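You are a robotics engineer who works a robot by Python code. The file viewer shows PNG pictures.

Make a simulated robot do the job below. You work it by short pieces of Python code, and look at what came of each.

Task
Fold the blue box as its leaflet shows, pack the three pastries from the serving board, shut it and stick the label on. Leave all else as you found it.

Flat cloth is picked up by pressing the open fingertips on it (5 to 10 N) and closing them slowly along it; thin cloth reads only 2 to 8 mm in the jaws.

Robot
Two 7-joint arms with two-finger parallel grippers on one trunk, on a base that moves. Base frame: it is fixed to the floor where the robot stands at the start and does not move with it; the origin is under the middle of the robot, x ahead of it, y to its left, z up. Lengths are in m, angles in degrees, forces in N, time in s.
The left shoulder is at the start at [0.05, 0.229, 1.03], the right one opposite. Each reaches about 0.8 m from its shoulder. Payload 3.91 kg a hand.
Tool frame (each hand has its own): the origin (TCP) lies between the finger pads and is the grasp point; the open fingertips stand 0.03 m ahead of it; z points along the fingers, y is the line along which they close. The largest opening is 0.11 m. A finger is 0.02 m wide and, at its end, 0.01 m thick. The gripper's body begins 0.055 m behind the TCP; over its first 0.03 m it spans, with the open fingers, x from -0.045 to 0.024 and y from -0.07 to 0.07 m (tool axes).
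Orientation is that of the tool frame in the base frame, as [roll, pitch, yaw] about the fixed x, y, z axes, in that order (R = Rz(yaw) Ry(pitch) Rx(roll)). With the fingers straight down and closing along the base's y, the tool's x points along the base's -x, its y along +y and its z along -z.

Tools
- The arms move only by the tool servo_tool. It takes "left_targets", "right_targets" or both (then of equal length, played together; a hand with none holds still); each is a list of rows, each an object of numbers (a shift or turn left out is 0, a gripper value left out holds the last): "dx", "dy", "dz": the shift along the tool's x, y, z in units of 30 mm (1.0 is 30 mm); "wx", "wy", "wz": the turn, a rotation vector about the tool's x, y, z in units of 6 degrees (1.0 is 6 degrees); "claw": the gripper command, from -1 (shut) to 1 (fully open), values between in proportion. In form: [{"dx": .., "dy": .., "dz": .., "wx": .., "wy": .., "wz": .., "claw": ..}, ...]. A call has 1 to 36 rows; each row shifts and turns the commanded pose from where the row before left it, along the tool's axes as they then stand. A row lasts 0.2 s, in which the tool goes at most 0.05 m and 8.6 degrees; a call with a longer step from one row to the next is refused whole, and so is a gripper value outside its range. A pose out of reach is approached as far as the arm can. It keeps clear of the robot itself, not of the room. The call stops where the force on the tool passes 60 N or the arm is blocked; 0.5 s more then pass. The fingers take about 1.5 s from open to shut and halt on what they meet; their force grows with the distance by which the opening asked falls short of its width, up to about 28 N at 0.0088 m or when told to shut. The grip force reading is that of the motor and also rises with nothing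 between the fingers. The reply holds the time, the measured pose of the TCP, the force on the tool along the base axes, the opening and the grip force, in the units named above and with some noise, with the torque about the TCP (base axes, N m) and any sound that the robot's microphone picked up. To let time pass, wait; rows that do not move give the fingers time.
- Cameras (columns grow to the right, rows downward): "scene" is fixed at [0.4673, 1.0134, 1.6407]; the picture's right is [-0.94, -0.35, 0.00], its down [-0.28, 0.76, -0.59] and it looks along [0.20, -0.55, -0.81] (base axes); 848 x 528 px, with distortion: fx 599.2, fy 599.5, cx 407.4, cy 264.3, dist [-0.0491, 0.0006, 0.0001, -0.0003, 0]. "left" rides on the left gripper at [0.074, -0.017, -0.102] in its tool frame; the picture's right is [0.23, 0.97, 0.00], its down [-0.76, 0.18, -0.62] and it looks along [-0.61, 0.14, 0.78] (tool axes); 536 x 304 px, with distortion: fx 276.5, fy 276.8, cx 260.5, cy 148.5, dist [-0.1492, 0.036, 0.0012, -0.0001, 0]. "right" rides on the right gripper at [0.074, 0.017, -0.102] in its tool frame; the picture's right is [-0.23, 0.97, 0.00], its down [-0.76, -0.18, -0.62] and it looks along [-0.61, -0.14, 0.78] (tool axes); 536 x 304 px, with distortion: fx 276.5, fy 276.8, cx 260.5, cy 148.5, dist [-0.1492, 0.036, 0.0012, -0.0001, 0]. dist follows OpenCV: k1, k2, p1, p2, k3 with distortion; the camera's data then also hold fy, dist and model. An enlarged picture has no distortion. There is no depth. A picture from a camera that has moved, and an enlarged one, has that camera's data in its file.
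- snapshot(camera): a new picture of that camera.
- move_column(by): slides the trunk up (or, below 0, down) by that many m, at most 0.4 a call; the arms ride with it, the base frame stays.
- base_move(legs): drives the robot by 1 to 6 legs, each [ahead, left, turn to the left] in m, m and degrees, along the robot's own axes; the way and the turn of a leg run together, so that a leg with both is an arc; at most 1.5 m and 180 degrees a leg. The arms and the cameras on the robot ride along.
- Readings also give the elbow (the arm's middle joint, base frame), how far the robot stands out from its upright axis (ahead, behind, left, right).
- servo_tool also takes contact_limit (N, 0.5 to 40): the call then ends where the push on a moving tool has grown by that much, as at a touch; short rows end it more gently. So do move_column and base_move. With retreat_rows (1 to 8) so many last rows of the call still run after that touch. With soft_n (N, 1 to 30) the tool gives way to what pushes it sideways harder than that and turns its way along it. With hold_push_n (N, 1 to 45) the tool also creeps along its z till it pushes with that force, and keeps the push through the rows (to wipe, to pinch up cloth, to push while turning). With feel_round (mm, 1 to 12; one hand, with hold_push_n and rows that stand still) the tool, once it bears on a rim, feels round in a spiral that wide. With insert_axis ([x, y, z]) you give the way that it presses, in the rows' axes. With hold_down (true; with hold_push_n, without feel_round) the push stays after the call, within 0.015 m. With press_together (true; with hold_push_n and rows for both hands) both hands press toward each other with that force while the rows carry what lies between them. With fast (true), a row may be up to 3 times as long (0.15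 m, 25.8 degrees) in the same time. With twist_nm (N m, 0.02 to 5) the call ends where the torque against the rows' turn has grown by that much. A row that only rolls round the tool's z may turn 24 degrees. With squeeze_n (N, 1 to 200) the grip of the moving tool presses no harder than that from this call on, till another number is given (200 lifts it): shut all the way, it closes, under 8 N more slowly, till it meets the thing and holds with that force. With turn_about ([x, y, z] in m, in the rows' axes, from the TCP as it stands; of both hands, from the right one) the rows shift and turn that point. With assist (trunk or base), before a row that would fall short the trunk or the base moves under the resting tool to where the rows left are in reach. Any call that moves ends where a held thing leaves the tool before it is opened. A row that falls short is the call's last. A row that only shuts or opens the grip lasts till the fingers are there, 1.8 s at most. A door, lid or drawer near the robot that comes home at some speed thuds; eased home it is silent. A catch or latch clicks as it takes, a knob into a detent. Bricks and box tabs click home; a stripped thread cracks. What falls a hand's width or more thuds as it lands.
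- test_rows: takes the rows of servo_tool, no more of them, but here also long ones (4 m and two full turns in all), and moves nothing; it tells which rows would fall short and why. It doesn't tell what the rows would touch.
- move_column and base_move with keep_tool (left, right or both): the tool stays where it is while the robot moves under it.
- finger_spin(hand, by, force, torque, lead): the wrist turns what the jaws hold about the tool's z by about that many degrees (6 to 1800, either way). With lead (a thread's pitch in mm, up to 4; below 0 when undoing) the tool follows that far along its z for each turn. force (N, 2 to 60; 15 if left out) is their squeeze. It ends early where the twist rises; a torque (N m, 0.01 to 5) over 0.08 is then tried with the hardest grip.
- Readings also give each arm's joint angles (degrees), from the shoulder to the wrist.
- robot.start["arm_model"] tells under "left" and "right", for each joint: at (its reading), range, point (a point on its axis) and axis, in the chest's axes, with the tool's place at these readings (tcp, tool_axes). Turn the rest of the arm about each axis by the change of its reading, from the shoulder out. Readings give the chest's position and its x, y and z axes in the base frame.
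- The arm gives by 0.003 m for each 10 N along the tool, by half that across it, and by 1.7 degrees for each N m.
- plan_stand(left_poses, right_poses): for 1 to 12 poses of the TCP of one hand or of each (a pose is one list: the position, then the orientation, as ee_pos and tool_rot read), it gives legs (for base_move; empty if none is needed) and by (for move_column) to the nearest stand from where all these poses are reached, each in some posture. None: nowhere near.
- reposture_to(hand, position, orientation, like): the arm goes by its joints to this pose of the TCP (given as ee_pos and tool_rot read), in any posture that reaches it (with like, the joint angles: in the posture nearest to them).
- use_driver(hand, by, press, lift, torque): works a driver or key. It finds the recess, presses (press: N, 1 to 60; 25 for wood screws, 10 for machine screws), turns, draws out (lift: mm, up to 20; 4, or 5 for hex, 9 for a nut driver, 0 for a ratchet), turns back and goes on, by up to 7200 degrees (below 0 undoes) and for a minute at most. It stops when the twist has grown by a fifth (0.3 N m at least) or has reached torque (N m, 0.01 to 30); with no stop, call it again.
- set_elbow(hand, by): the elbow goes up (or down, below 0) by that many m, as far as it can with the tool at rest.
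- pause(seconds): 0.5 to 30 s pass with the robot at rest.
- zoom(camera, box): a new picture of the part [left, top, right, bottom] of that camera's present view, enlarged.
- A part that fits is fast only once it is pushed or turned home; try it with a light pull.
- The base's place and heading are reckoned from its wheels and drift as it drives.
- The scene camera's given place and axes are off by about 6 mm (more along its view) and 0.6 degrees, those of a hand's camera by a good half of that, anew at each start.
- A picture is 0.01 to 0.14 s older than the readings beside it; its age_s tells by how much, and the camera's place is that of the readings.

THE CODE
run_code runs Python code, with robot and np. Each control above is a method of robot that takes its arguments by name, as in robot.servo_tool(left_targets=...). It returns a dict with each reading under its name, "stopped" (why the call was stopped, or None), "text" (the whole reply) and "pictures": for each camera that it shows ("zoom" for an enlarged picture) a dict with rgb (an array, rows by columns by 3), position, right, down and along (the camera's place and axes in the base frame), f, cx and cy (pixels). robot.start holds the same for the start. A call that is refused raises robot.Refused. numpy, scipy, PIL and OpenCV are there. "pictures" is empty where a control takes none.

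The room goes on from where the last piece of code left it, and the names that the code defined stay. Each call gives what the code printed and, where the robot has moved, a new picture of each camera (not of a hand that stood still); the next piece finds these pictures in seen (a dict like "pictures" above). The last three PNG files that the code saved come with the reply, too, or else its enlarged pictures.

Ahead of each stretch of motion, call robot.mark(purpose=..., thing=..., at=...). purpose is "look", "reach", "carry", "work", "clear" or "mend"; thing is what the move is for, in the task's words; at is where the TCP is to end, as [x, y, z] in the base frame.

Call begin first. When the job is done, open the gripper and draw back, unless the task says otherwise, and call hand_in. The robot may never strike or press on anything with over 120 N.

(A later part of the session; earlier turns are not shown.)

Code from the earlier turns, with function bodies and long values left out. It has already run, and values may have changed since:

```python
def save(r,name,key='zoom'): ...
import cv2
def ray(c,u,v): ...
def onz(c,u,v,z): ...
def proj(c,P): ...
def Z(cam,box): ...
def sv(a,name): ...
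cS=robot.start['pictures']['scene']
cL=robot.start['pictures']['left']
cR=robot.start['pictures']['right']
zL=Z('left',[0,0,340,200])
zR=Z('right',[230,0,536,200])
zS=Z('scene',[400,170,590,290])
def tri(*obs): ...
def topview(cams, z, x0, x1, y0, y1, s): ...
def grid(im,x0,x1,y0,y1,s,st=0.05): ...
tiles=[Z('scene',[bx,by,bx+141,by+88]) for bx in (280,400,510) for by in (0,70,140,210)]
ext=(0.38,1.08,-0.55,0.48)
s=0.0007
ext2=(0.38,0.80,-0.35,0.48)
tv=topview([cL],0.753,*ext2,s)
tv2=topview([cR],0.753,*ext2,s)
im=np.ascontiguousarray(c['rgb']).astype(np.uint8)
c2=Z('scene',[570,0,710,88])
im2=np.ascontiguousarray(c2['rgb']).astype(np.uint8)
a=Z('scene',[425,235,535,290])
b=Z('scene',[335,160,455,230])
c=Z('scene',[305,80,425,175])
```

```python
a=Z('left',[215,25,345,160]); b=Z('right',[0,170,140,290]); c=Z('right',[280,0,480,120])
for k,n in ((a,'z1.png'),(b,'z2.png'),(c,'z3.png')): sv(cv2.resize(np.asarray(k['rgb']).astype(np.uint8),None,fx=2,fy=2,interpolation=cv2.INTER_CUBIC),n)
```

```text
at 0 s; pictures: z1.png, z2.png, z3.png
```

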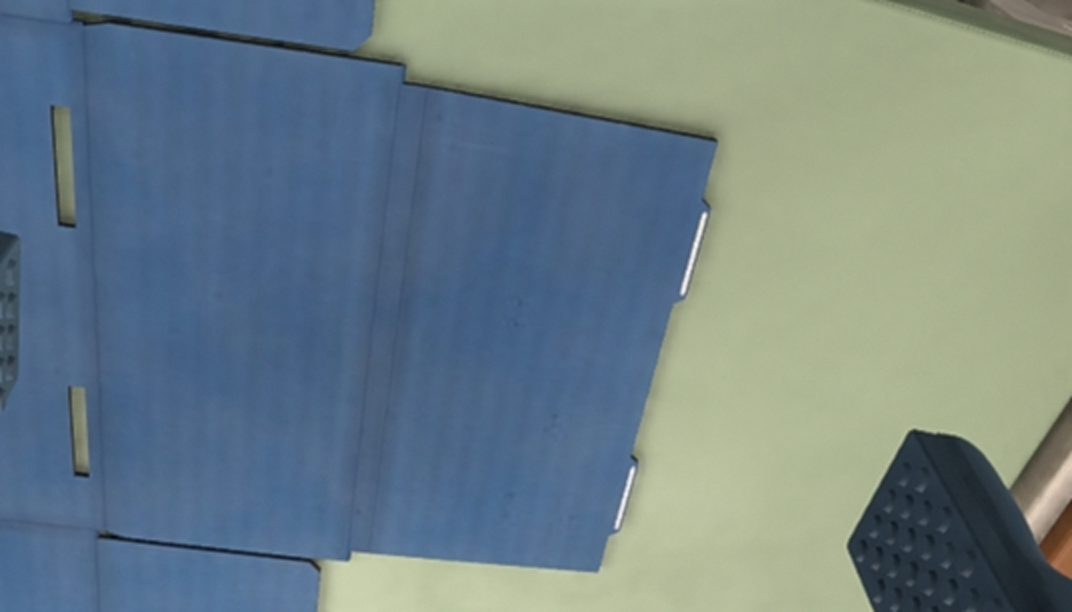

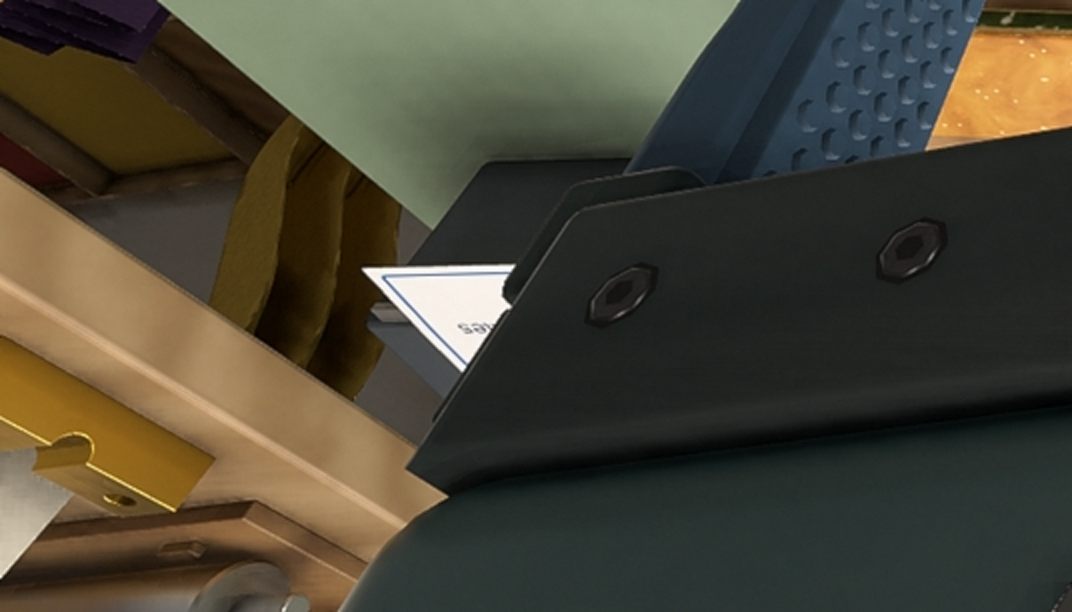

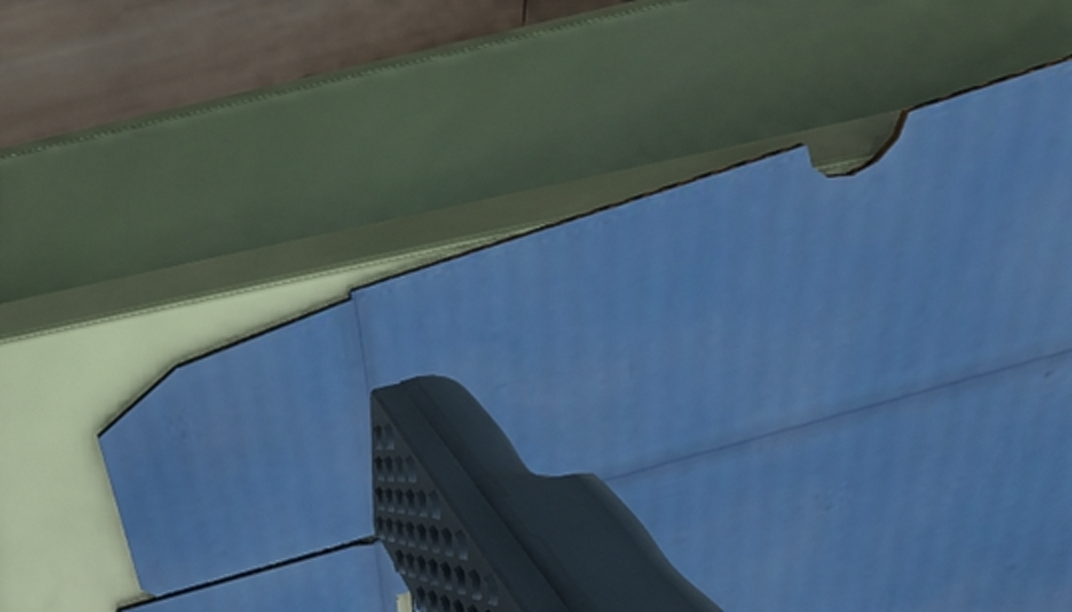

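```python
tL=[Z('left',[bx,by,bx+134,by+76]) for bx in (0,110,220) for by in (0,60,120)]
tR=[Z('right',[bx,by,bx+134,by+76]) for bx in (230,320,402) for by in (0,60,120,170)]
E0=(0.41,0.79,-0.23,0.42); s0=0.0004
a=topview([cS]+tiles,0.753,*E0,s0); b=topview([cL]+tL,0.753,*E0,s0); c=topview([cR]+tR,0.753,*E0,s0)
def enh(a): return np.clip((a.astype(float)-40)*1.5,0,255)
sv(enh(a),'a.png');sv(enh(b),'b.png');sv(enh(c),'c.png'); print(a.shape)
```

```text
(951, 1625, 3)
at 0 s; pictures: a.png, b.png, c.png
```

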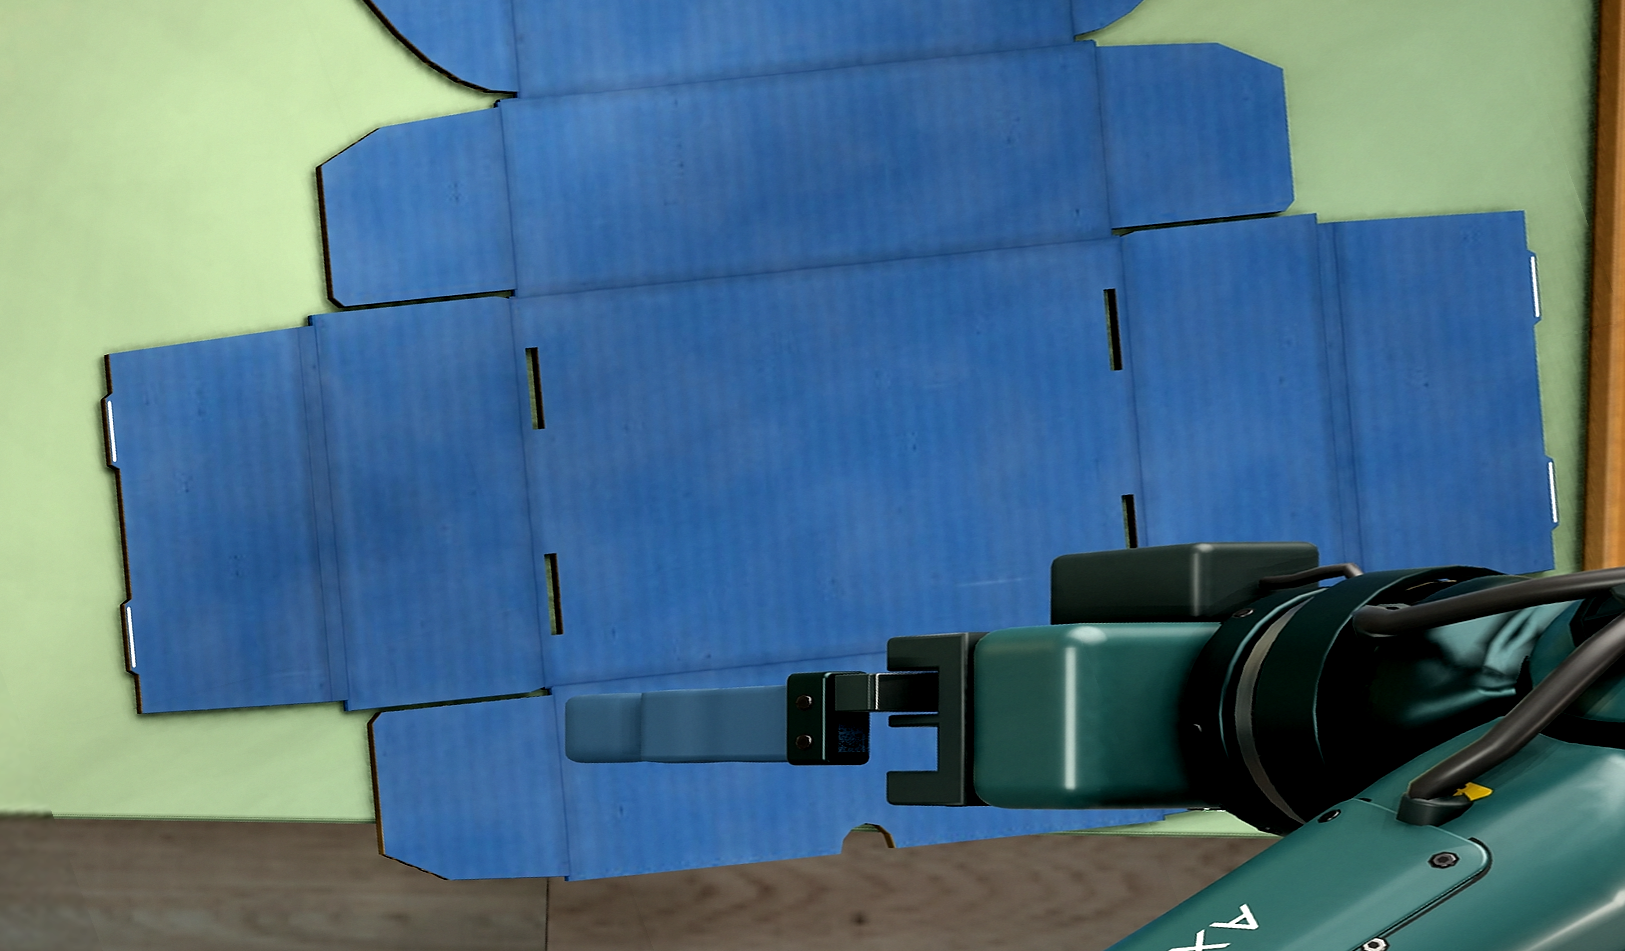

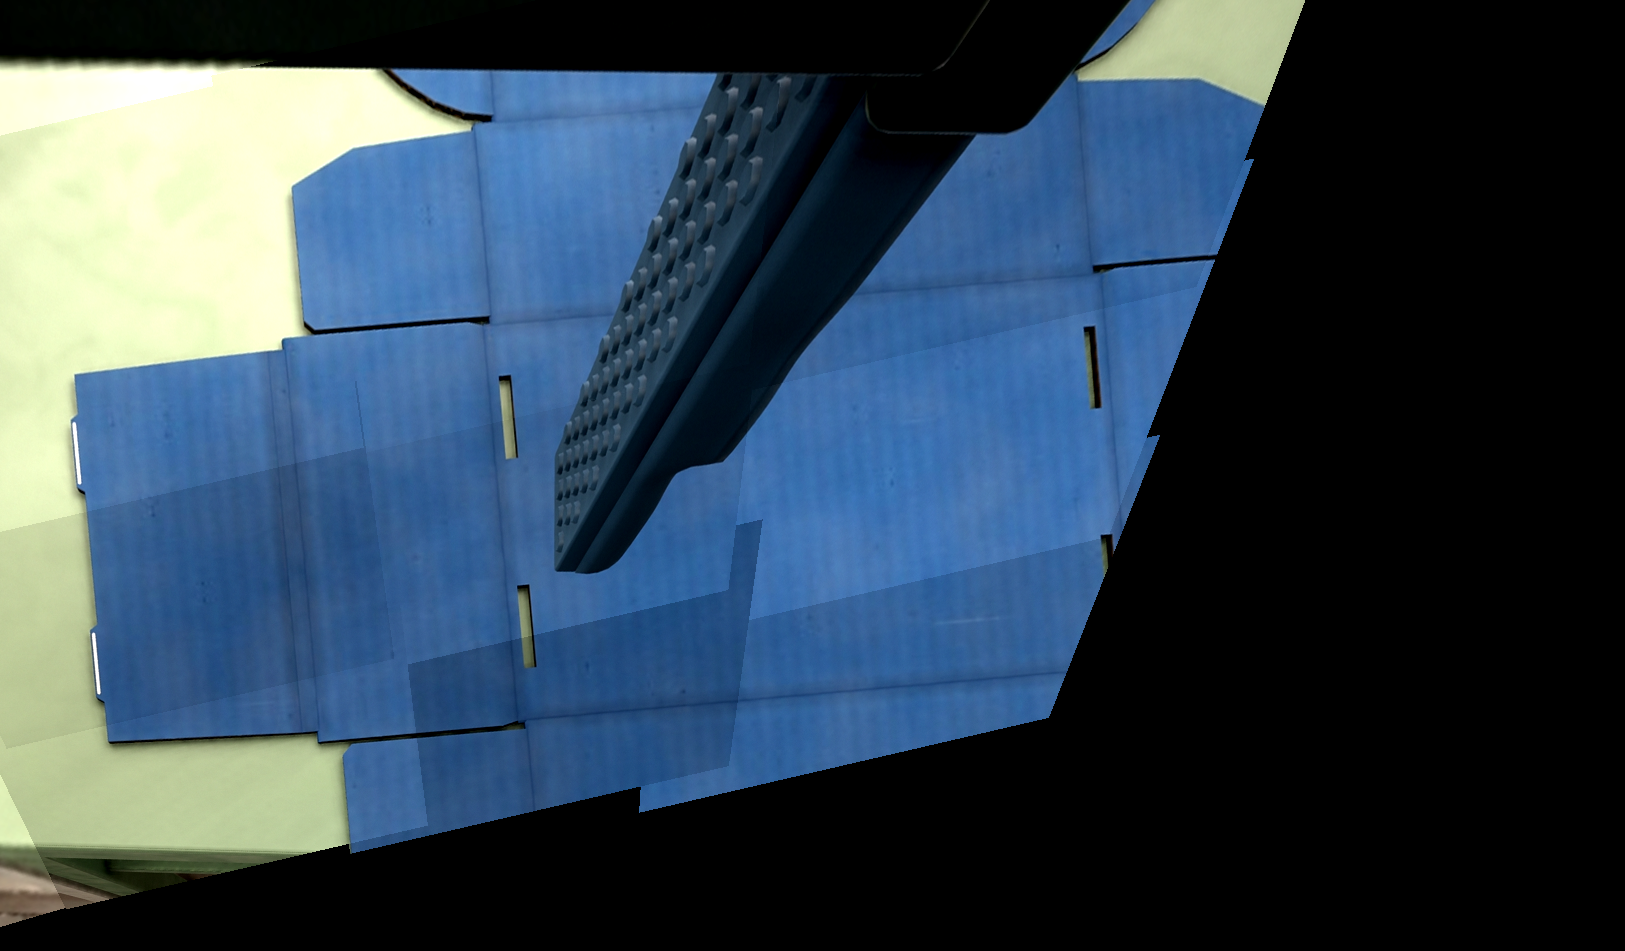

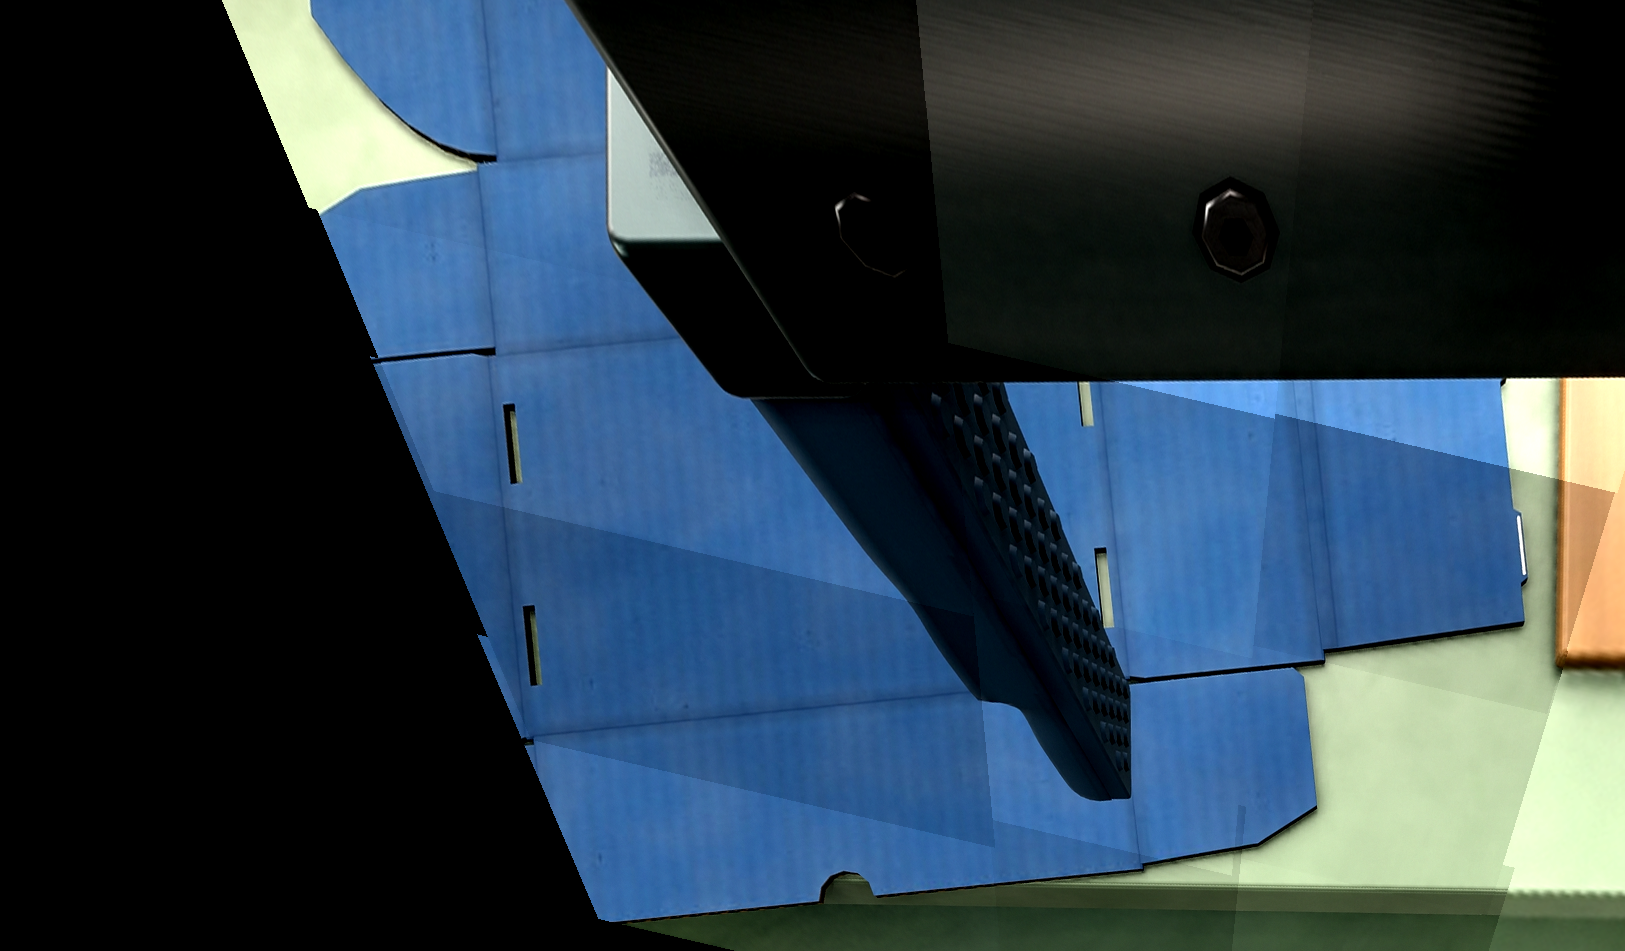

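```python
from scipy.spatial.transform import Rotation as Rot
from scipy.optimize import least_squares
def tvp(u,v,E=E0,s=s0,z=0.753): return np.array([E[1]-v*s,E[3]-u*s,z])
FS=dict(LFf=(532,348),LFn=(539,429),LNf=(550,554),LNn=(557,634),RFf=(1109,289),RFn=(1116,370),RNf=(1128,495),If=(109,354),In=(141,712),Sf=(313,316),Sn=(347,710),E1=(322,167),E2=(378,129),E3=(1218,43),RIn=(1554,569),N1=(842,853),N2=(893,848))
FL=dict(LFf=(505,376),LFn=(512,458),LNf=(523,585),LNn=(530,667),RFf=(1089,327),RFn=(1095,408),RNf=(1106,535),If=(75,374),In=(109,741),Sf=(283,339),Sn=(319,741),E1=(293,187),E2=(353,148),E3=(1199,79))
FR=dict(LFf=(509,404),LFn=(516,484),LNf=(529,605),LNn=(535,685),RFn=(1088,425),RNf=(1100,548),E2=(361,188),RIn=(1523,623),N1=(821,901),N2=(876,895))
fl1=Z('left',[110,50,200,130]); fl2=Z('left',[330,100,420,180]); fr1=Z('right',[110,95,200,175]); fr2=Z('right',[330,50,420,130])
def R_of(r,h): return Rot.from_euler('xyz',r[h+'_tool_rot'],degrees=True).as_matrix()
ims=[]
for c,h,sg in((fl1,'left',-1),(fl2,'left',1),(fr1,'right',-1),(fr2,'right',1)):
    im=np.ascontiguousarray(enh(c['rgb']+30.).astype(np.uint8)); R=R_of(robot.start,h); p=np.array(robot.start[h+'_ee_pos'])
    for dx in(-.01,.01):
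        for dy in (.055,.065):
            for dz in (0.03,0.0):
                q=proj(c,p+R@[dx,sg*dy,dz])[0]; cv2.circle(im,(int(q[0]),int(q[1])),2,(255,0,0) if dz else (255,255,0),-1)
                if dz and dy==.055: print(h,sg,dx,q.round(1))
    ims.append(im)
sv(np.vstack([np.hstack(ims[:2]),np.hstack(ims[2:])]),'f.png'); print(ims[0].shape)
```

```text
left -1 -0.01 [281.  210.8]
left -1 0.01 [279.6  88.7]
left 1 -0.01 [131.3 154.4]
left 1 0.01 [184.3  52.2]
right -1 -0.01 [350.6 178.2]
right -1 0.01 [296.   75.7]
right 1 -0.01 [200.1 218.5]
right 1 0.01 [199.8  97.5]
(306, 536, 3)
at 0 s; pictures: f.png
```

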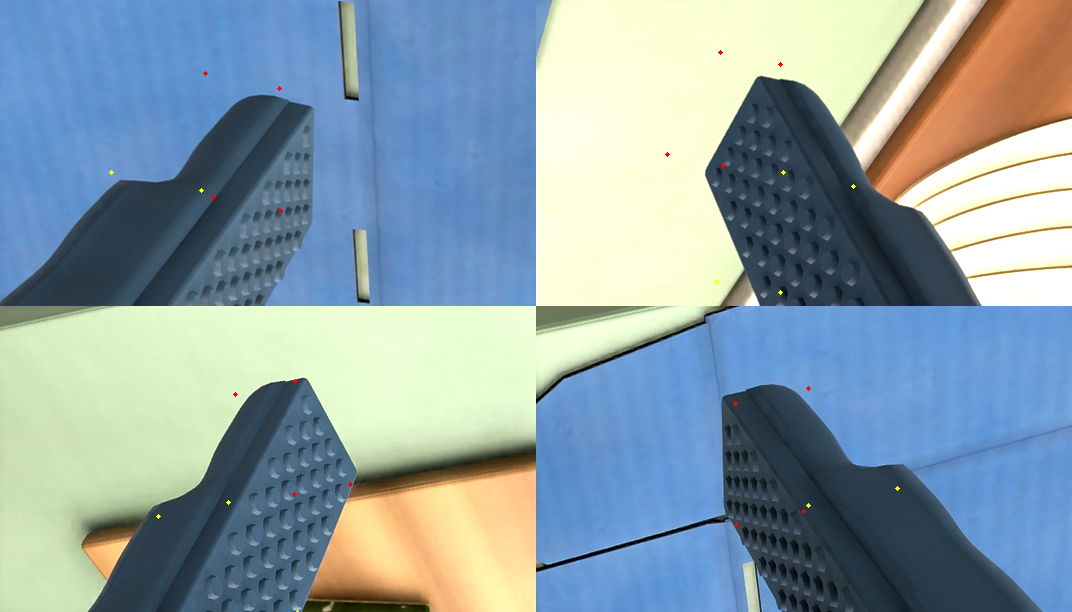

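```python
def corr(c,p):
    # p: 3 shift (camera axes) + 3 rotvec (camera axes, deg)
    c=dict(c); M=np.stack([c['right'],c['down'],c['along']],1).astype(float)
    U,_,Vt=np.linalg.svd(M); M=U@Vt
    c['position']=np.asarray(c['position'])+M@p[:3]
    M2=M@Rot.from_rotvec(np.radians(p[3:6])).as_matrix()
    c['right'],c['down'],c['along']=M2[:,0],M2[:,1],M2[:,2]
    return c
names=list(FS)
obsS={k:proj(cS,tvp(*v))[0] for k,v in FS.items()}; obsL={k:proj(cL,tvp(*v))[0] for k,v in FL.items()}; obsR={k:proj(cR,tvp(*v))[0] for k,v in FR.items()}
fo=[(fl1,'left',-1,1,(314,106)),(fl1,'left',-1,-1,(313,222)),(fl2,'left',1,1,(223,76)),(fl2,'left',1,-1,(169,174)),
    (fr1,'right',-1,1,(306,72)),(fr1,'right',-1,-1,(358,168)),(fr2,'right',1,1,(187,90)),(fr2,'right',1,-1,(188,206))]
sf1=Z('scene',[500,130,640,218]); sf2=Z('scene',[570,0,710,88])
def res(x):
    pS,pL,pR=x[:6],x[6:12],x[12:18]; hw,hg,tz,zt=x[18:22]; P=x[22:].reshape(-1,3); r=[]
    sg_=np.array([.006,.006,.009,.6,.6,.6]); 
    r+=list(pS/sg_)+list(pL/(sg_*.55))+list(pR/(sg_*.55))+[(hw-.0097)/.0005,(hg-.055)/.001,(tz-.03)/.0007]
    for c,p,o,sd in((cS,pS,obsS,.25),(cL,pL,obsL,.4),(cR,pR,obsR,.4)):
        cc=corr(c,p)
        for k,v in o.items(): r+=list((proj(cc,P[names.index(k)])[0]-v)/sd)
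    for i,k in enumerate(names):
        if k[0] in 'LR' and k!='RIn': r.append((P[i,2]-zt)/0.0002)
    for c,h,sg,sx,v in fo:
        cc=corr(c,pL if h=='left' else pR); Q=np.array(robot.start[h+'_ee_pos'])+R_of(robot.start,h)@[sx*hw,sg*hg,tz]
        r+=list((proj(cc,Q)[0]-v)/3)
    r+=list((proj(corr(sf1,pS),[0.4773,0.2976+.0625,0.9665-.029])[0]-(223,483))/[3,6])
    r+=list((proj(corr(sf2,pS),[0.3955,-0.1325+.0625,0.9626-.029])[0]-(323,401))/[3,6])
    return np.array(r)
x0=np.concatenate([np.zeros(18),[.0097,.055,.03,.753],np.concatenate([tvp(*FS[k]) for k in names])])
sol=least_squares(res,x0,x_scale='jac'); x=sol.x
np.set_printoptions(precision=4,suppress=True,linewidth=160)
print(x[:6],x[6:12],x[12:18],x[18:22],sep='\n'); print(sol.cost,len(sol.fun)); print(sol.fun[-20:].round(1))
for k,p in zip(names,x[22:].reshape(-1,3)): print(k,p)
CAL=dict(scene=x[:6].copy(),left=x[6:12].copy(),right=x[12:18].copy())
```

```text
[ 0.0027 -0.0024  0.0048 -0.2341  0.7392  0.1568]
[-0.0047 -0.0017 -0.0002  0.3398 -0.2037 -0.3473]
[ 0.0011  0.0012 -0.0064 -0.4436 -0.351   0.4753]
[0.0097 0.0557 0.0298 0.7617]
12.03223719230729 130
[ 0.1  0.2 -0.2  0.8 -0.  -0.5 -0.2 -0.4 -0.  -0.2 -0.1 -0.3 -0.1  0.4  0.3 -0.4 -0.  -0.7  0.2 -0.7]
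LFf [0.6306 0.2133 0.7617]
LFn [0.5987 0.2106 0.7618]
LNf [0.5498 0.2059 0.7617]
LNn [0.518  0.2033 0.7617]
RFf [ 0.6516 -0.0143  0.7617]
RFn [ 0.62   -0.017   0.7617]
RNf [ 0.5707 -0.0216  0.7617]
If [0.6301 0.3794 0.7616]
In [0.489  0.3665 0.7606]
Sf [0.6442 0.2992 0.7617]
Sn [0.4892 0.2851 0.7606]
E1 [0.7027 0.2955 0.7617]
E2 [0.7179 0.2727 0.7612]
E3 [ 0.7479 -0.0567  0.7618]
RIn [ 0.5397 -0.1902  0.7609]
N1 [0.4307 0.0905 0.7613]
N2 [0.4328 0.0692 0.7604]
at 0 s; pictures: 078_zoom.png, 079_zoom.png
```

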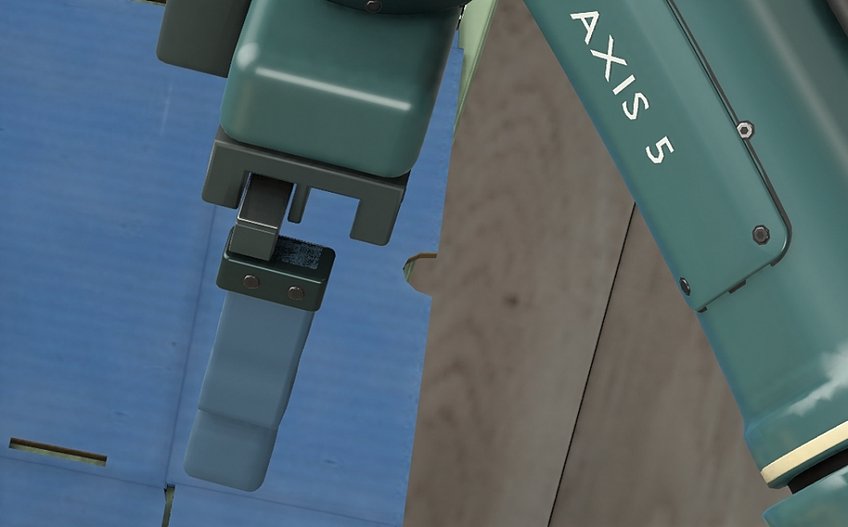

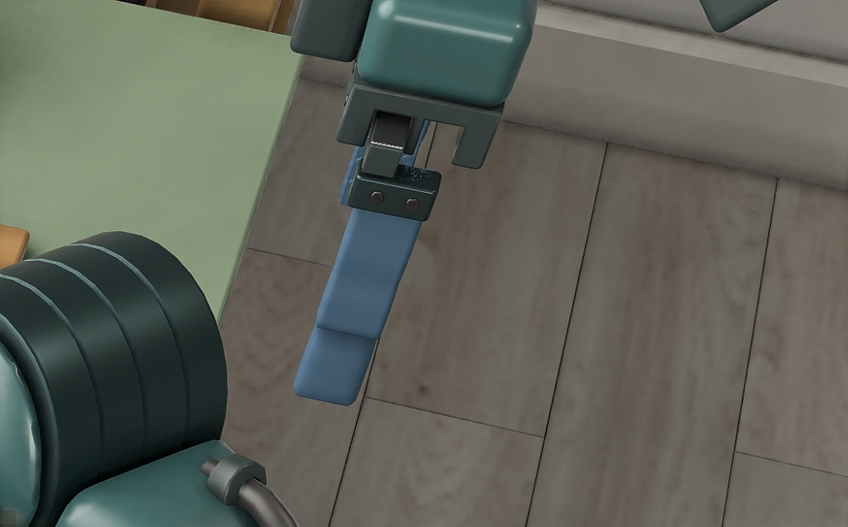

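```python
def C(c,cam): return corr(c,CAL[cam])
def ZC(cam,box): return C(Z(cam,box),cam)
BOX=dict(o=np.array([0.5848,0.0945,0.0]),yaw=5.2)
def Rz(a): return Rot.from_euler('z',a,degrees=True).as_matrix()
def Rx(a): return Rot.from_euler('x',a,degrees=True).as_matrix()
def Ry(a): return Rot.from_euler('y',a,degrees=True).as_matrix()
def boxview(cams,z,ext,s,box=None):
    box=box or BOX
    Rb=Rz(box['yaw']); cs=[]
    for c in cams:
        c=dict(c); c['position']=Rb.T@(np.asarray(c['position'])-box['o'])
        for k in('right','down','along'): c[k]=Rb.T@np.asarray(c[k])
        cs.append(c)
    return topview(cs,z,*ext,s)
EB=(-0.18,0.42,-0.32,0.32); sB=0.0005
a=boxview([C(c,'scene') for c in [cS]+tiles],0.7617,EB,sB); sv(grid(enh(a).astype(np.uint8),*EB,sB),'a.png')
```

```text
at 0 s; pictures: a.png
```

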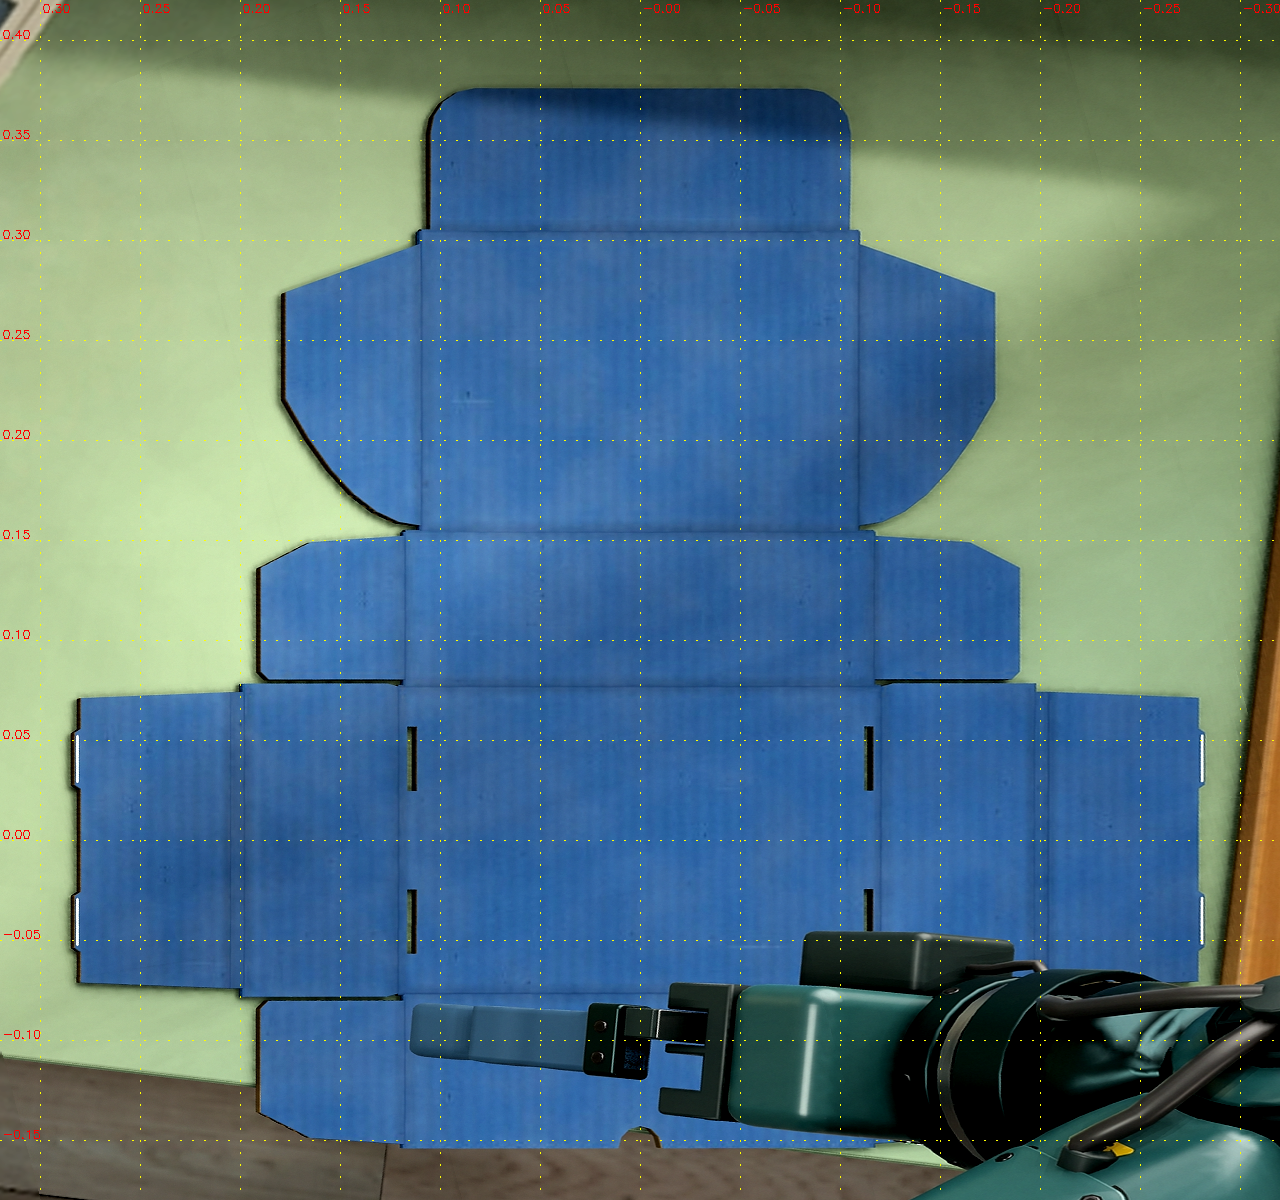

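```python
c=ZC('scene',[590,0,848,450]); sv(c['rgb'],'z1.png')
cc=C(cS,'scene')
def ony(c,u,v,y):
    d=ray(c,u,v)[0]; o=c['position']; return o+d*(y-o[1])/d[1]
for n,u,v,y in(('knee',621,320,0.14),('knee2',633,250,-0.08),('toe',640,405,0.14),('chest',748,120,0.08),('waist',783,160,0.1)):
    print(n,ony(cc,u,v,y))
print('table edge',onz(cc,[515,618],[345,6],0.759))
print('table corners',onz(cc,[300,226],[272,195],0.759))
cr=C(cR,'right')
def onx(c,u,v,x):
    d=ray(c,u,v)[0]; o=c['position']; return o+d*(x-o[0])/d[0]
print(onz(cr,[100,300],[99,56],0.759))
for u,v in((200,76),(200,72),(200,44)): print(onx(cr,u,v,0.44),onx(cr,u,v,0.48))
c=ZC('right',[0,0,300,170]); sv(cv2.resize(np.asarray(c['rgb']).astype(np.uint8),None,fx=2,fy=2),'z2.png')
```

```text
knee [0.2176 0.14   0.4023]
knee2 [ 0.2182 -0.08    0.4091]
toe [0.0475 0.14   0.0193]
chest [0.1816 0.08   0.9844]
waist [0.1018 0.1    0.9374]
table edge [[ 0.4502  0.4994  0.759 ]
 [ 0.4271 -0.6061  0.759 ]]
table corners [[0.8488 0.4869 0.759 ]
 [1.0683 0.3681 0.759 ]]
[[ 0.4295 -0.3594  0.759 ]
 [ 0.4393 -0.0948  0.759 ]]
[ 0.44   -0.2208  0.7462] [ 0.48   -0.2563  0.6401]
[ 0.44   -0.2235  0.732 ] [ 0.48   -0.2599  0.6214]
[ 0.44   -0.2499  0.5958] [ 0.48   -0.2948  0.4407]
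at 0 s; pictures: z1.png, z2.png
```

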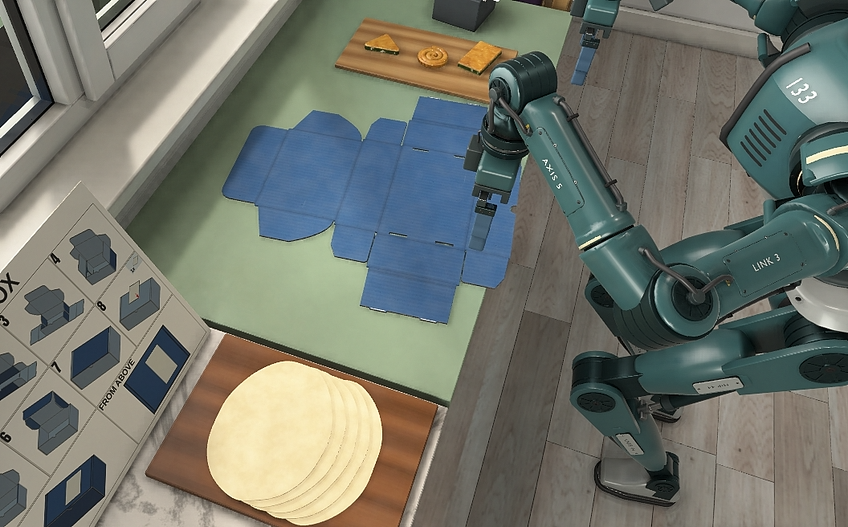

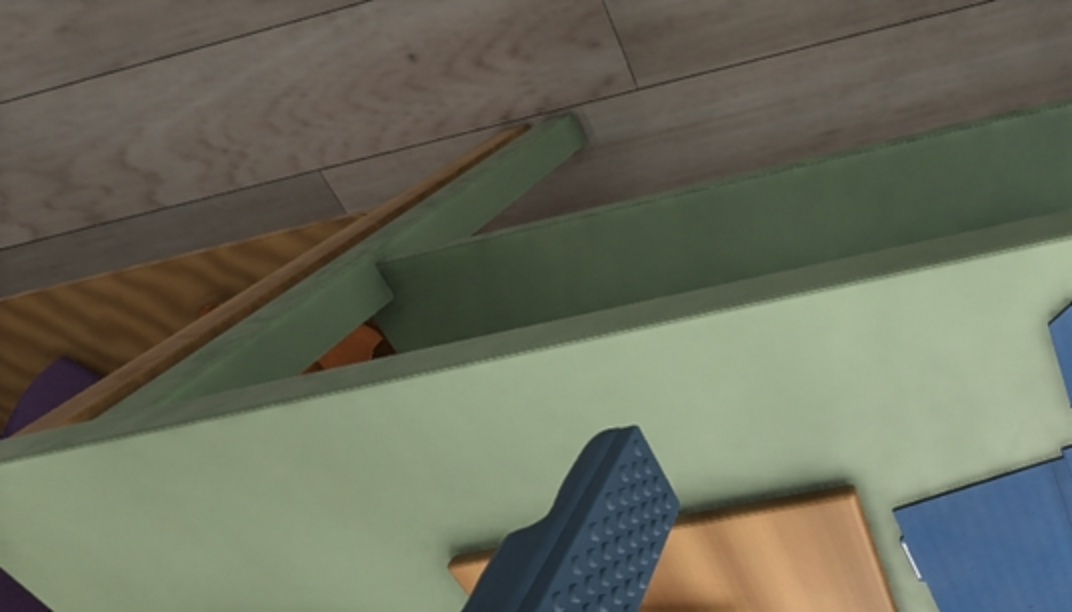

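```python
from scipy.spatial.transform import Slerp
ST=dict(robot.start)
ZT=0.7617   # top of the flat card
def pose(h,r=None):
    r=r or ST; return np.array(r[h+'_ee_pos'],float),R_of(r,h)
def ang(A,B): return np.degrees(np.linalg.norm(Rot.from_matrix(A.T@B).as_rotvec()))
def eul(R): return Rot.from_matrix(R).as_euler('xyz',degrees=True)
def mkR(z,y):
    z=np.asarray(z,float);z=z/np.linalg.norm(z);y=np.asarray(y,float);y=y-z*(y@z);y/=np.linalg.norm(y)
    return np.stack([np.cross(y,z),y,z],1)
DOWN=mkR([0,0,-1],[0,1,0])
def B(u,v,w=0.): return BOX['o']+Rz(BOX['yaw'])@np.array([u,v,0.])+np.array([0,0,ZT+w])
def toB(p): 
    q=Rz(BOX['yaw']).T@(np.asarray(p)-BOX['o']); q[2]-=ZT; return q
def BR(R): return Rz(BOX['yaw'])@R
def claw(w): return float(np.clip(w/0.055-1,-1,1))
def mkrows(start,P):
    p,R=start; rows=[]
    for e in P:
        q,S=e[0],e[1]
        d=R.T@(q-p)/0.03; w=np.degrees(Rot.from_matrix(R.T@S).as_rotvec())/6
        row=dict(dx=float(d[0]),dy=float(d[1]),dz=float(d[2]),wx=float(w[0]),wy=float(w[1]),wz=float(w[2]))
        if len(e)>2 and e[2] is not None: row['claw']=claw(e[2])
        rows.append(row); p,R=q,S
    return rows
AM=robot.start['arm_model']
def fk(h,q):
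    m=AM[h]; R=np.eye(3); t=np.zeros(3); pts=[]
    for i in range(7):
        a=np.array(m['axis'][i]); a/=np.linalg.norm(a); p=np.array(m['point'][i]); pts.append(R@p+t)
        Ri=Rot.from_rotvec(a*np.radians(q[i]-m['at'][i])).as_matrix()
        t=t+R@(p-Ri@p); R=R@Ri
    return R@np.array(m['tcp'])+t,R@np.array(m['tool_axes']).T,np.array(pts)
def ik(h,p,R,q0,chest,wq=0.0003):
    m=AM[h]; lo,hi=np.array(m['range']).T
    def f(q):
        a,Bm,_=fk(h,q); return np.concatenate([(a+chest-p)*100,np.degrees(Rot.from_matrix(R.T@Bm).as_rotvec())*.3,(q-q0)*wq*10])
    s=least_squares(f,np.clip(q0,lo+.01,hi-.01),bounds=(lo,hi)); return s.x,np.linalg.norm(s.fun[:3])*10,np.linalg.norm(s.fun[3:6])/.3
def PL(p,R): return [float(v) for v in list(p)+list(eul(R))]
def tipP(tip,R,off=(0,0,0.03)): return np.asarray(tip)-R@np.asarray(off,float)
Rf=BR(Ry(-45)@DOWN)
print(Rf[:,2])
Rhold=(tipP(B(0.03,-0.03),BR(DOWN)),BR(DOWN))
Lf=[(tipP(B(-0.145,0.09,-0.02),Rf),Rf),(tipP(B(-0.04,0.09,0.045),Rf),Rf)]
Le=(tipP(B(0.11,0.135),BR(DOWN)),BR(DOWN))
def earR(phi,beta,tl): return BR(Ry(-phi)@Rx(beta)@Rz(-tl)@mkR([0,-1,0],[0,0,1]))
for a in((0,40,15),(60,20,15),(120,0,15)): print(a,earR(*a)[:,2],earR(*a)[:,0])
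def earP(phi,beta): 
    q=Ry(-phi)@(np.array([0.045,0.1175,0])+Rx(beta)@np.array([0,0.055,0]))+np.array([0.077,0,0]); return B(*q)
Lg=[(earP(a[0],a[1]),earR(*a)) for a in((0,40,15),(60,20,15),(120,0,15))]
Rp=Ry(-25)@DOWN
r=robot.plan_stand(left_poses=[PL(*e) for e in Lf+[Le]+Lg],right_poses=[PL(*Rhold)]); print(r['text'] if isinstance(r,dict) else r)
r=robot.plan_stand(left_poses=[PL(*e) for e in Lf+[Le]+Lg],right_poses=[PL(*Rhold),PL([0.81,-0.3,0.8],Rp)]); print(r)
```

```text
[ 0.7042  0.0641 -0.7071]
(0, 40, 15) [-0.1907 -0.7604 -0.6209] [ 0.9799 -0.1099 -0.1664]
(60, 20, 15) [ 0.2383 -0.8897 -0.3893] [ 0.5794 -0.1915  0.7923]
(120, 0, 15) [ 0.2164 -0.9502 -0.2241] [-0.4575 -0.3015  0.8365]
legs: [[0.15, 0.225, 0.0], [0.0, 0.0, -15.0]]
by: 0.1
{'stopped': None, 'text': 'legs: None\nby: None', 'legs': None, 'by': None, 'pictures': {}}
at 0 s; pictures: scene
```

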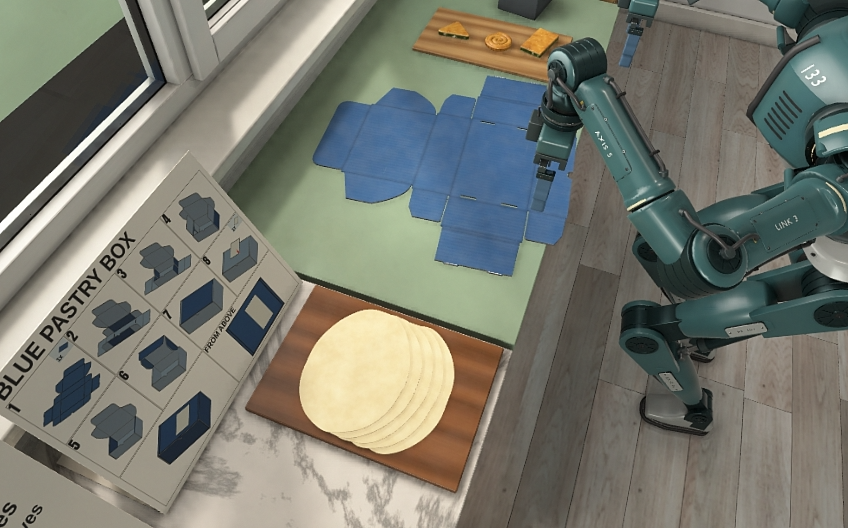

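```python
qL=np.array(ST['left_joint angles']); qR=np.array(ST['right_joint angles'])
def chk(h,poses,chest,q0,yaw=0):
    q=q0.copy(); out=[]
    for p,R in poses:
        p2=Rz(-yaw)@(p-chest)+chest; R2=Rz(-yaw)@R
        q,e,a=ik(h,p2,R2,q,chest); pts=fk(h,q)[2]
        out.append('  err %.1fmm %.1fdeg q %s elbow %s wrist %s'%(e,a,np.round(q).astype(int),(pts[3]+chest).round(2),(pts[5]+chest).round(2)))
    print('\n'.join(out)); return q
Le2=(tipP(B(0.11,0.135),BR(Rz(180)@DOWN)),BR(Rz(180)@DOWN))
for ch in ([0.16,0.08,1.13],[0.19,0.08,1.15]):
    ch=np.array(ch); print(ch)
    chk('right',[Rhold],ch,qR)
    mid=(Le[0],BR(Rz(-90)@DOWN))
    chk('left',Lf+[Le,mid,Le2]+Lg,ch,qL)
    mid=(Le[0],BR(Rz(90)@DOWN))
    chk('left',[Le,mid,Le2]+Lg,ch,qL)
```

```text
[0.16 0.08 1.13]
  err 0.0mm 0.0deg q [  69   14  -88   83 -110   84 -116] elbow [ 0.5  -0.2   1.02] wrist [0.62 0.07 0.98]
  err 0.0mm 0.0deg q [  41   28 -113  132  -14 -111  110] elbow [0.39 0.44 0.91] wrist [0.28 0.16 0.9 ]
  err 0.0mm 0.0deg q [  54   34  -98  133    5 -102  101] elbow [0.43 0.46 0.97] wrist [0.38 0.17 0.96]
  err 0.0mm 0.0deg q [ 58  27 -66  78  61 -91  49] elbow [0.45 0.44 0.99] wrist [0.68 0.24 0.98]
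  err 0.0mm 0.0deg q [ 63  29 -75  78  67 -86 -38] elbow [0.46 0.44 1.01] wrist [0.68 0.24 0.98]
  err 0.0mm 0.0deg q [  68   30  -82   78   72  -83 -127] elbow [0.47 0.45 1.03] wrist [0.68 0.24 0.98]
  err 3.0mm 1.6deg q [  46   26  -33   53   90  -93 -172] elbow [0.42 0.43 0.94] wrist [0.72 0.41 0.92]
  err 0.0mm 0.0deg q [  82   51 -127   83   18   40 -101] elbow [0.41 0.54 1.09] wrist [0.61 0.44 0.88]
  err 0.0mm 0.0deg q [  65   55 -109   81   12   48 -165] elbow [0.38 0.55 1.04] wrist [0.58 0.45 0.84]
  err 0.0mm 0.0deg q [ 64  29 -76  78  68 -86  52] elbow [0.46 0.44 1.01] wrist [0.68 0.24 0.98]
  err 0.0mm 0.0deg q [ 57  27 -64  78  60 -92 139] elbow [0.45 0.43 0.98] wrist [0.68 0.24 0.98]
  err 2.7mm 1.6deg q [  36  -23   18   78  -30 -108  172] elbow [0.39 0.19 0.91] wrist [0.68 0.24 0.98]
  err 0.1mm 0.0deg q [  64  -14   83   50  -37 -115  144] elbow [0.49 0.25 1.  ] wrist [0.73 0.41 0.92]
  err 0.0mm 0.0deg q [  75  -22  115   83  -40 -115   66] elbow [0.49 0.21 1.04] wrist [0.61 0.44 0.88]
  err 0.0mm 0.0deg q [  80  -12  134   81  -55 -115  -10] elbow [0.51 0.26 1.06] wrist [0.58 0.45 0.84]
[0.19 0.08 1.15]
  err 0.0mm 0.0deg q [  66   16  -90   88 -113   83 -111] elbow [ 0.52 -0.21  1.03] wrist [0.62 0.07 0.98]
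  err 0.0mm 0.0deg q [  37   26 -118  129  -18 -112  114] elbow [0.41 0.43 0.92] wrist [0.28 0.16 0.9 ]
  err 0.0mm 0.0deg q [  51   33 -103  134    0 -105  105] elbow [0.45 0.46 0.98] wrist [0.38 0.17 0.96]
  err 0.0mm 0.0deg q [ 55  31 -69  85  60 -89  54] elbow [0.47 0.45 1.  ] wrist [0.68 0.24 0.98]
  err 0.0mm 0.0deg q [ 61  32 -78  85  67 -84 -34] elbow [0.48 0.46 1.02] wrist [0.68 0.24 0.98]
  err 0.0mm 0.0deg q [  67   33  -86   85   71  -79 -122] elbow [0.49 0.46 1.04] wrist [0.68 0.24 0.98]
  err 1.1mm 0.6deg q [  39   28  -32   60   91  -92 -172] elbow [0.43 0.45 0.95] wrist [0.73 0.41 0.92]
  err 0.0mm 0.0deg q [  78   54 -125   87   16   38 -104] elbow [0.43 0.55 1.1 ] wrist [0.61 0.44 0.88]
  err 0.0mm 0.0deg q [  60   57 -107   84   11   47 -169] elbow [0.4  0.56 1.05] wrist [0.58 0.45 0.84]
  err 0.0mm 0.0deg q [ 61  32 -77  85  66 -84  56] elbow [0.48 0.46 1.02] wrist [0.68 0.24 0.98]
  err 0.0mm 0.0deg q [ 52  30 -63  85  57 -92 142] elbow [0.46 0.45 0.98] wrist [0.68 0.24 0.98]
  err 2.6mm 1.6deg q [  29  -23   15   85  -28 -108  172] elbow [0.4  0.19 0.91] wrist [0.68 0.24 0.98]
  err 0.1mm 0.0deg q [  64  -19   89   59  -44 -115  137] elbow [0.51 0.23 1.02] wrist [0.73 0.41 0.92]
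  err 0.0mm 0.0deg q [  74  -21  119   87  -43 -115   59] elbow [0.52 0.21 1.06] wrist [0.61 0.44 0.88]
  err 0.0mm 0.0deg q [  78  -11  137   84  -58 -115  -16] elbow [0.54 0.26 1.07] wrist [0.58 0.45 0.84]
at 0 s; pictures: none, as the robot has not moved
```

```python
def upd(r,quiet=False):
    for k,v in r.items():
        if k not in('pictures','text'): ST[k]=v
    ST['last']=r
    if not quiet: show(r)
    return r
def show(r):
    s='t=%.1f stopped=%s'%(r.get('clock',-1),r.get('stopped'))
    for h in('left','right'):
        if h+'_ee_pos' in r:
            p,R=pose(h,r); s+='\n %s tcp %s tipB %s rot %s F %s T %s w %.4f g %.1f q %s'%(h[0],p,toB(p+R[:,2]*.03),r[h+'_tool_rot'],r[h+'_ft_force'],r[h+'_torque'],r[h+'_width'],r[h+'_grasp_force'],np.round(r[h+'_joint angles']).astype(int))
    known=('clock','left_','right_','trunk travel','robot x','stands out','chest')
    ex=[l for l in r['text'].split('\n') if not l.startswith(known)]
    print(s+('\n '+' | '.join(ex) if ex else ''))
robot.mark(purpose='reach',thing='blue box',at=[0.555,-0.05,0.96])
r=upd(robot.move_column(by=0.10,keep_tool='both'))
r=upd(robot.base_move(legs=[[0.157,0.08,0]],keep_tool='left')); print(r['text'])
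```

```text
t=2.2 stopped=None
 l tcp [0.476  0.2984 0.9656] tipB [-0.0899  0.2129  0.1739] rot [180.0, 0.0, 180.0] F [-0.5, 0.9, -0.5] T [0.0, 0.0, 0.01] w 0.1098 g 0.0 q [  76   55  -66   98   83 -103   40]
 r tcp [ 0.3955 -0.1321  0.9631] tipB [-0.209  -0.2085  0.1714] rot [179.9, 0.1, 179.9] F [-0.3, -0.2, -0.2] T [-0.02, -0.02, -0.04] w 0.1099 g 0.1 q [  79   39  -73  116  -94  103 -105]
t=6.1 stopped=None
 l tcp [0.4755 0.3002 0.9669] tipB [-0.0902  0.2148  0.1752] rot [180.0, 0.0, 180.0] F [0.2, 0.6, 0.2] T [0.03, 0.02, 0.03] w 0.1098 g 0.0 q [  71   61  -63  135   91 -104   72]
 r tcp [ 0.5517 -0.0516  0.9616] tipB [-0.0461 -0.1425  0.1699] rot [179.9, 0.1, 179.8] F [-0.1, -0.1, 0.9] T [-0.02, 0.04, 0.01] w 0.1099 g 0.0 q [  79   39  -73  116  -94  103 -105]
clock: 6.1
left_ee_pos: [0.4755, 0.3002, 0.9669]
left_tool_rot: [180.0, 0.0, 180.0]
left_ft_force: [0.2, 0.6, 0.2]
left_torque: [0.03, 0.02, 0.03]
left_width: 0.1098
left_grasp_force: 0.0
left_joint angles: [71.2, 60.6, -63.4, 134.9, 90.6, -103.5, 72.3]
left_elbow: [0.3668, 0.5722, 1.087]
right_ee_pos: [0.5517, -0.0516, 0.9616]
right_tool_rot: [179.9, 0.1, 179.8]
right_ft_force: [-0.1, -0.1, 0.9]
right_torque: [-0.02, 0.04, 0.01]
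right_width: 0.1099
right_grasp_force: 0.0
right_joint angles: [78.7, 39.0, -72.7, 115.6, -93.7, 102.8, -105.2]
right_elbow: [0.4556, -0.3291, 1.0878]
trunk travel left (down, up): [-0.352, 0.151]
robot x, y, heading: [0.1588, 0.0815, 0.1]
stands out: [0.441, 0.295, 0.556, 0.475]
chest position: [0.1578, 0.0798, 1.1321]
chest axes: [[1.0, -0.0009, -0.0006], [0.0009, 1.0, -0.0004], [0.0006, 0.0004, 1.0]]
at 6 s; pictures: scene, right
```

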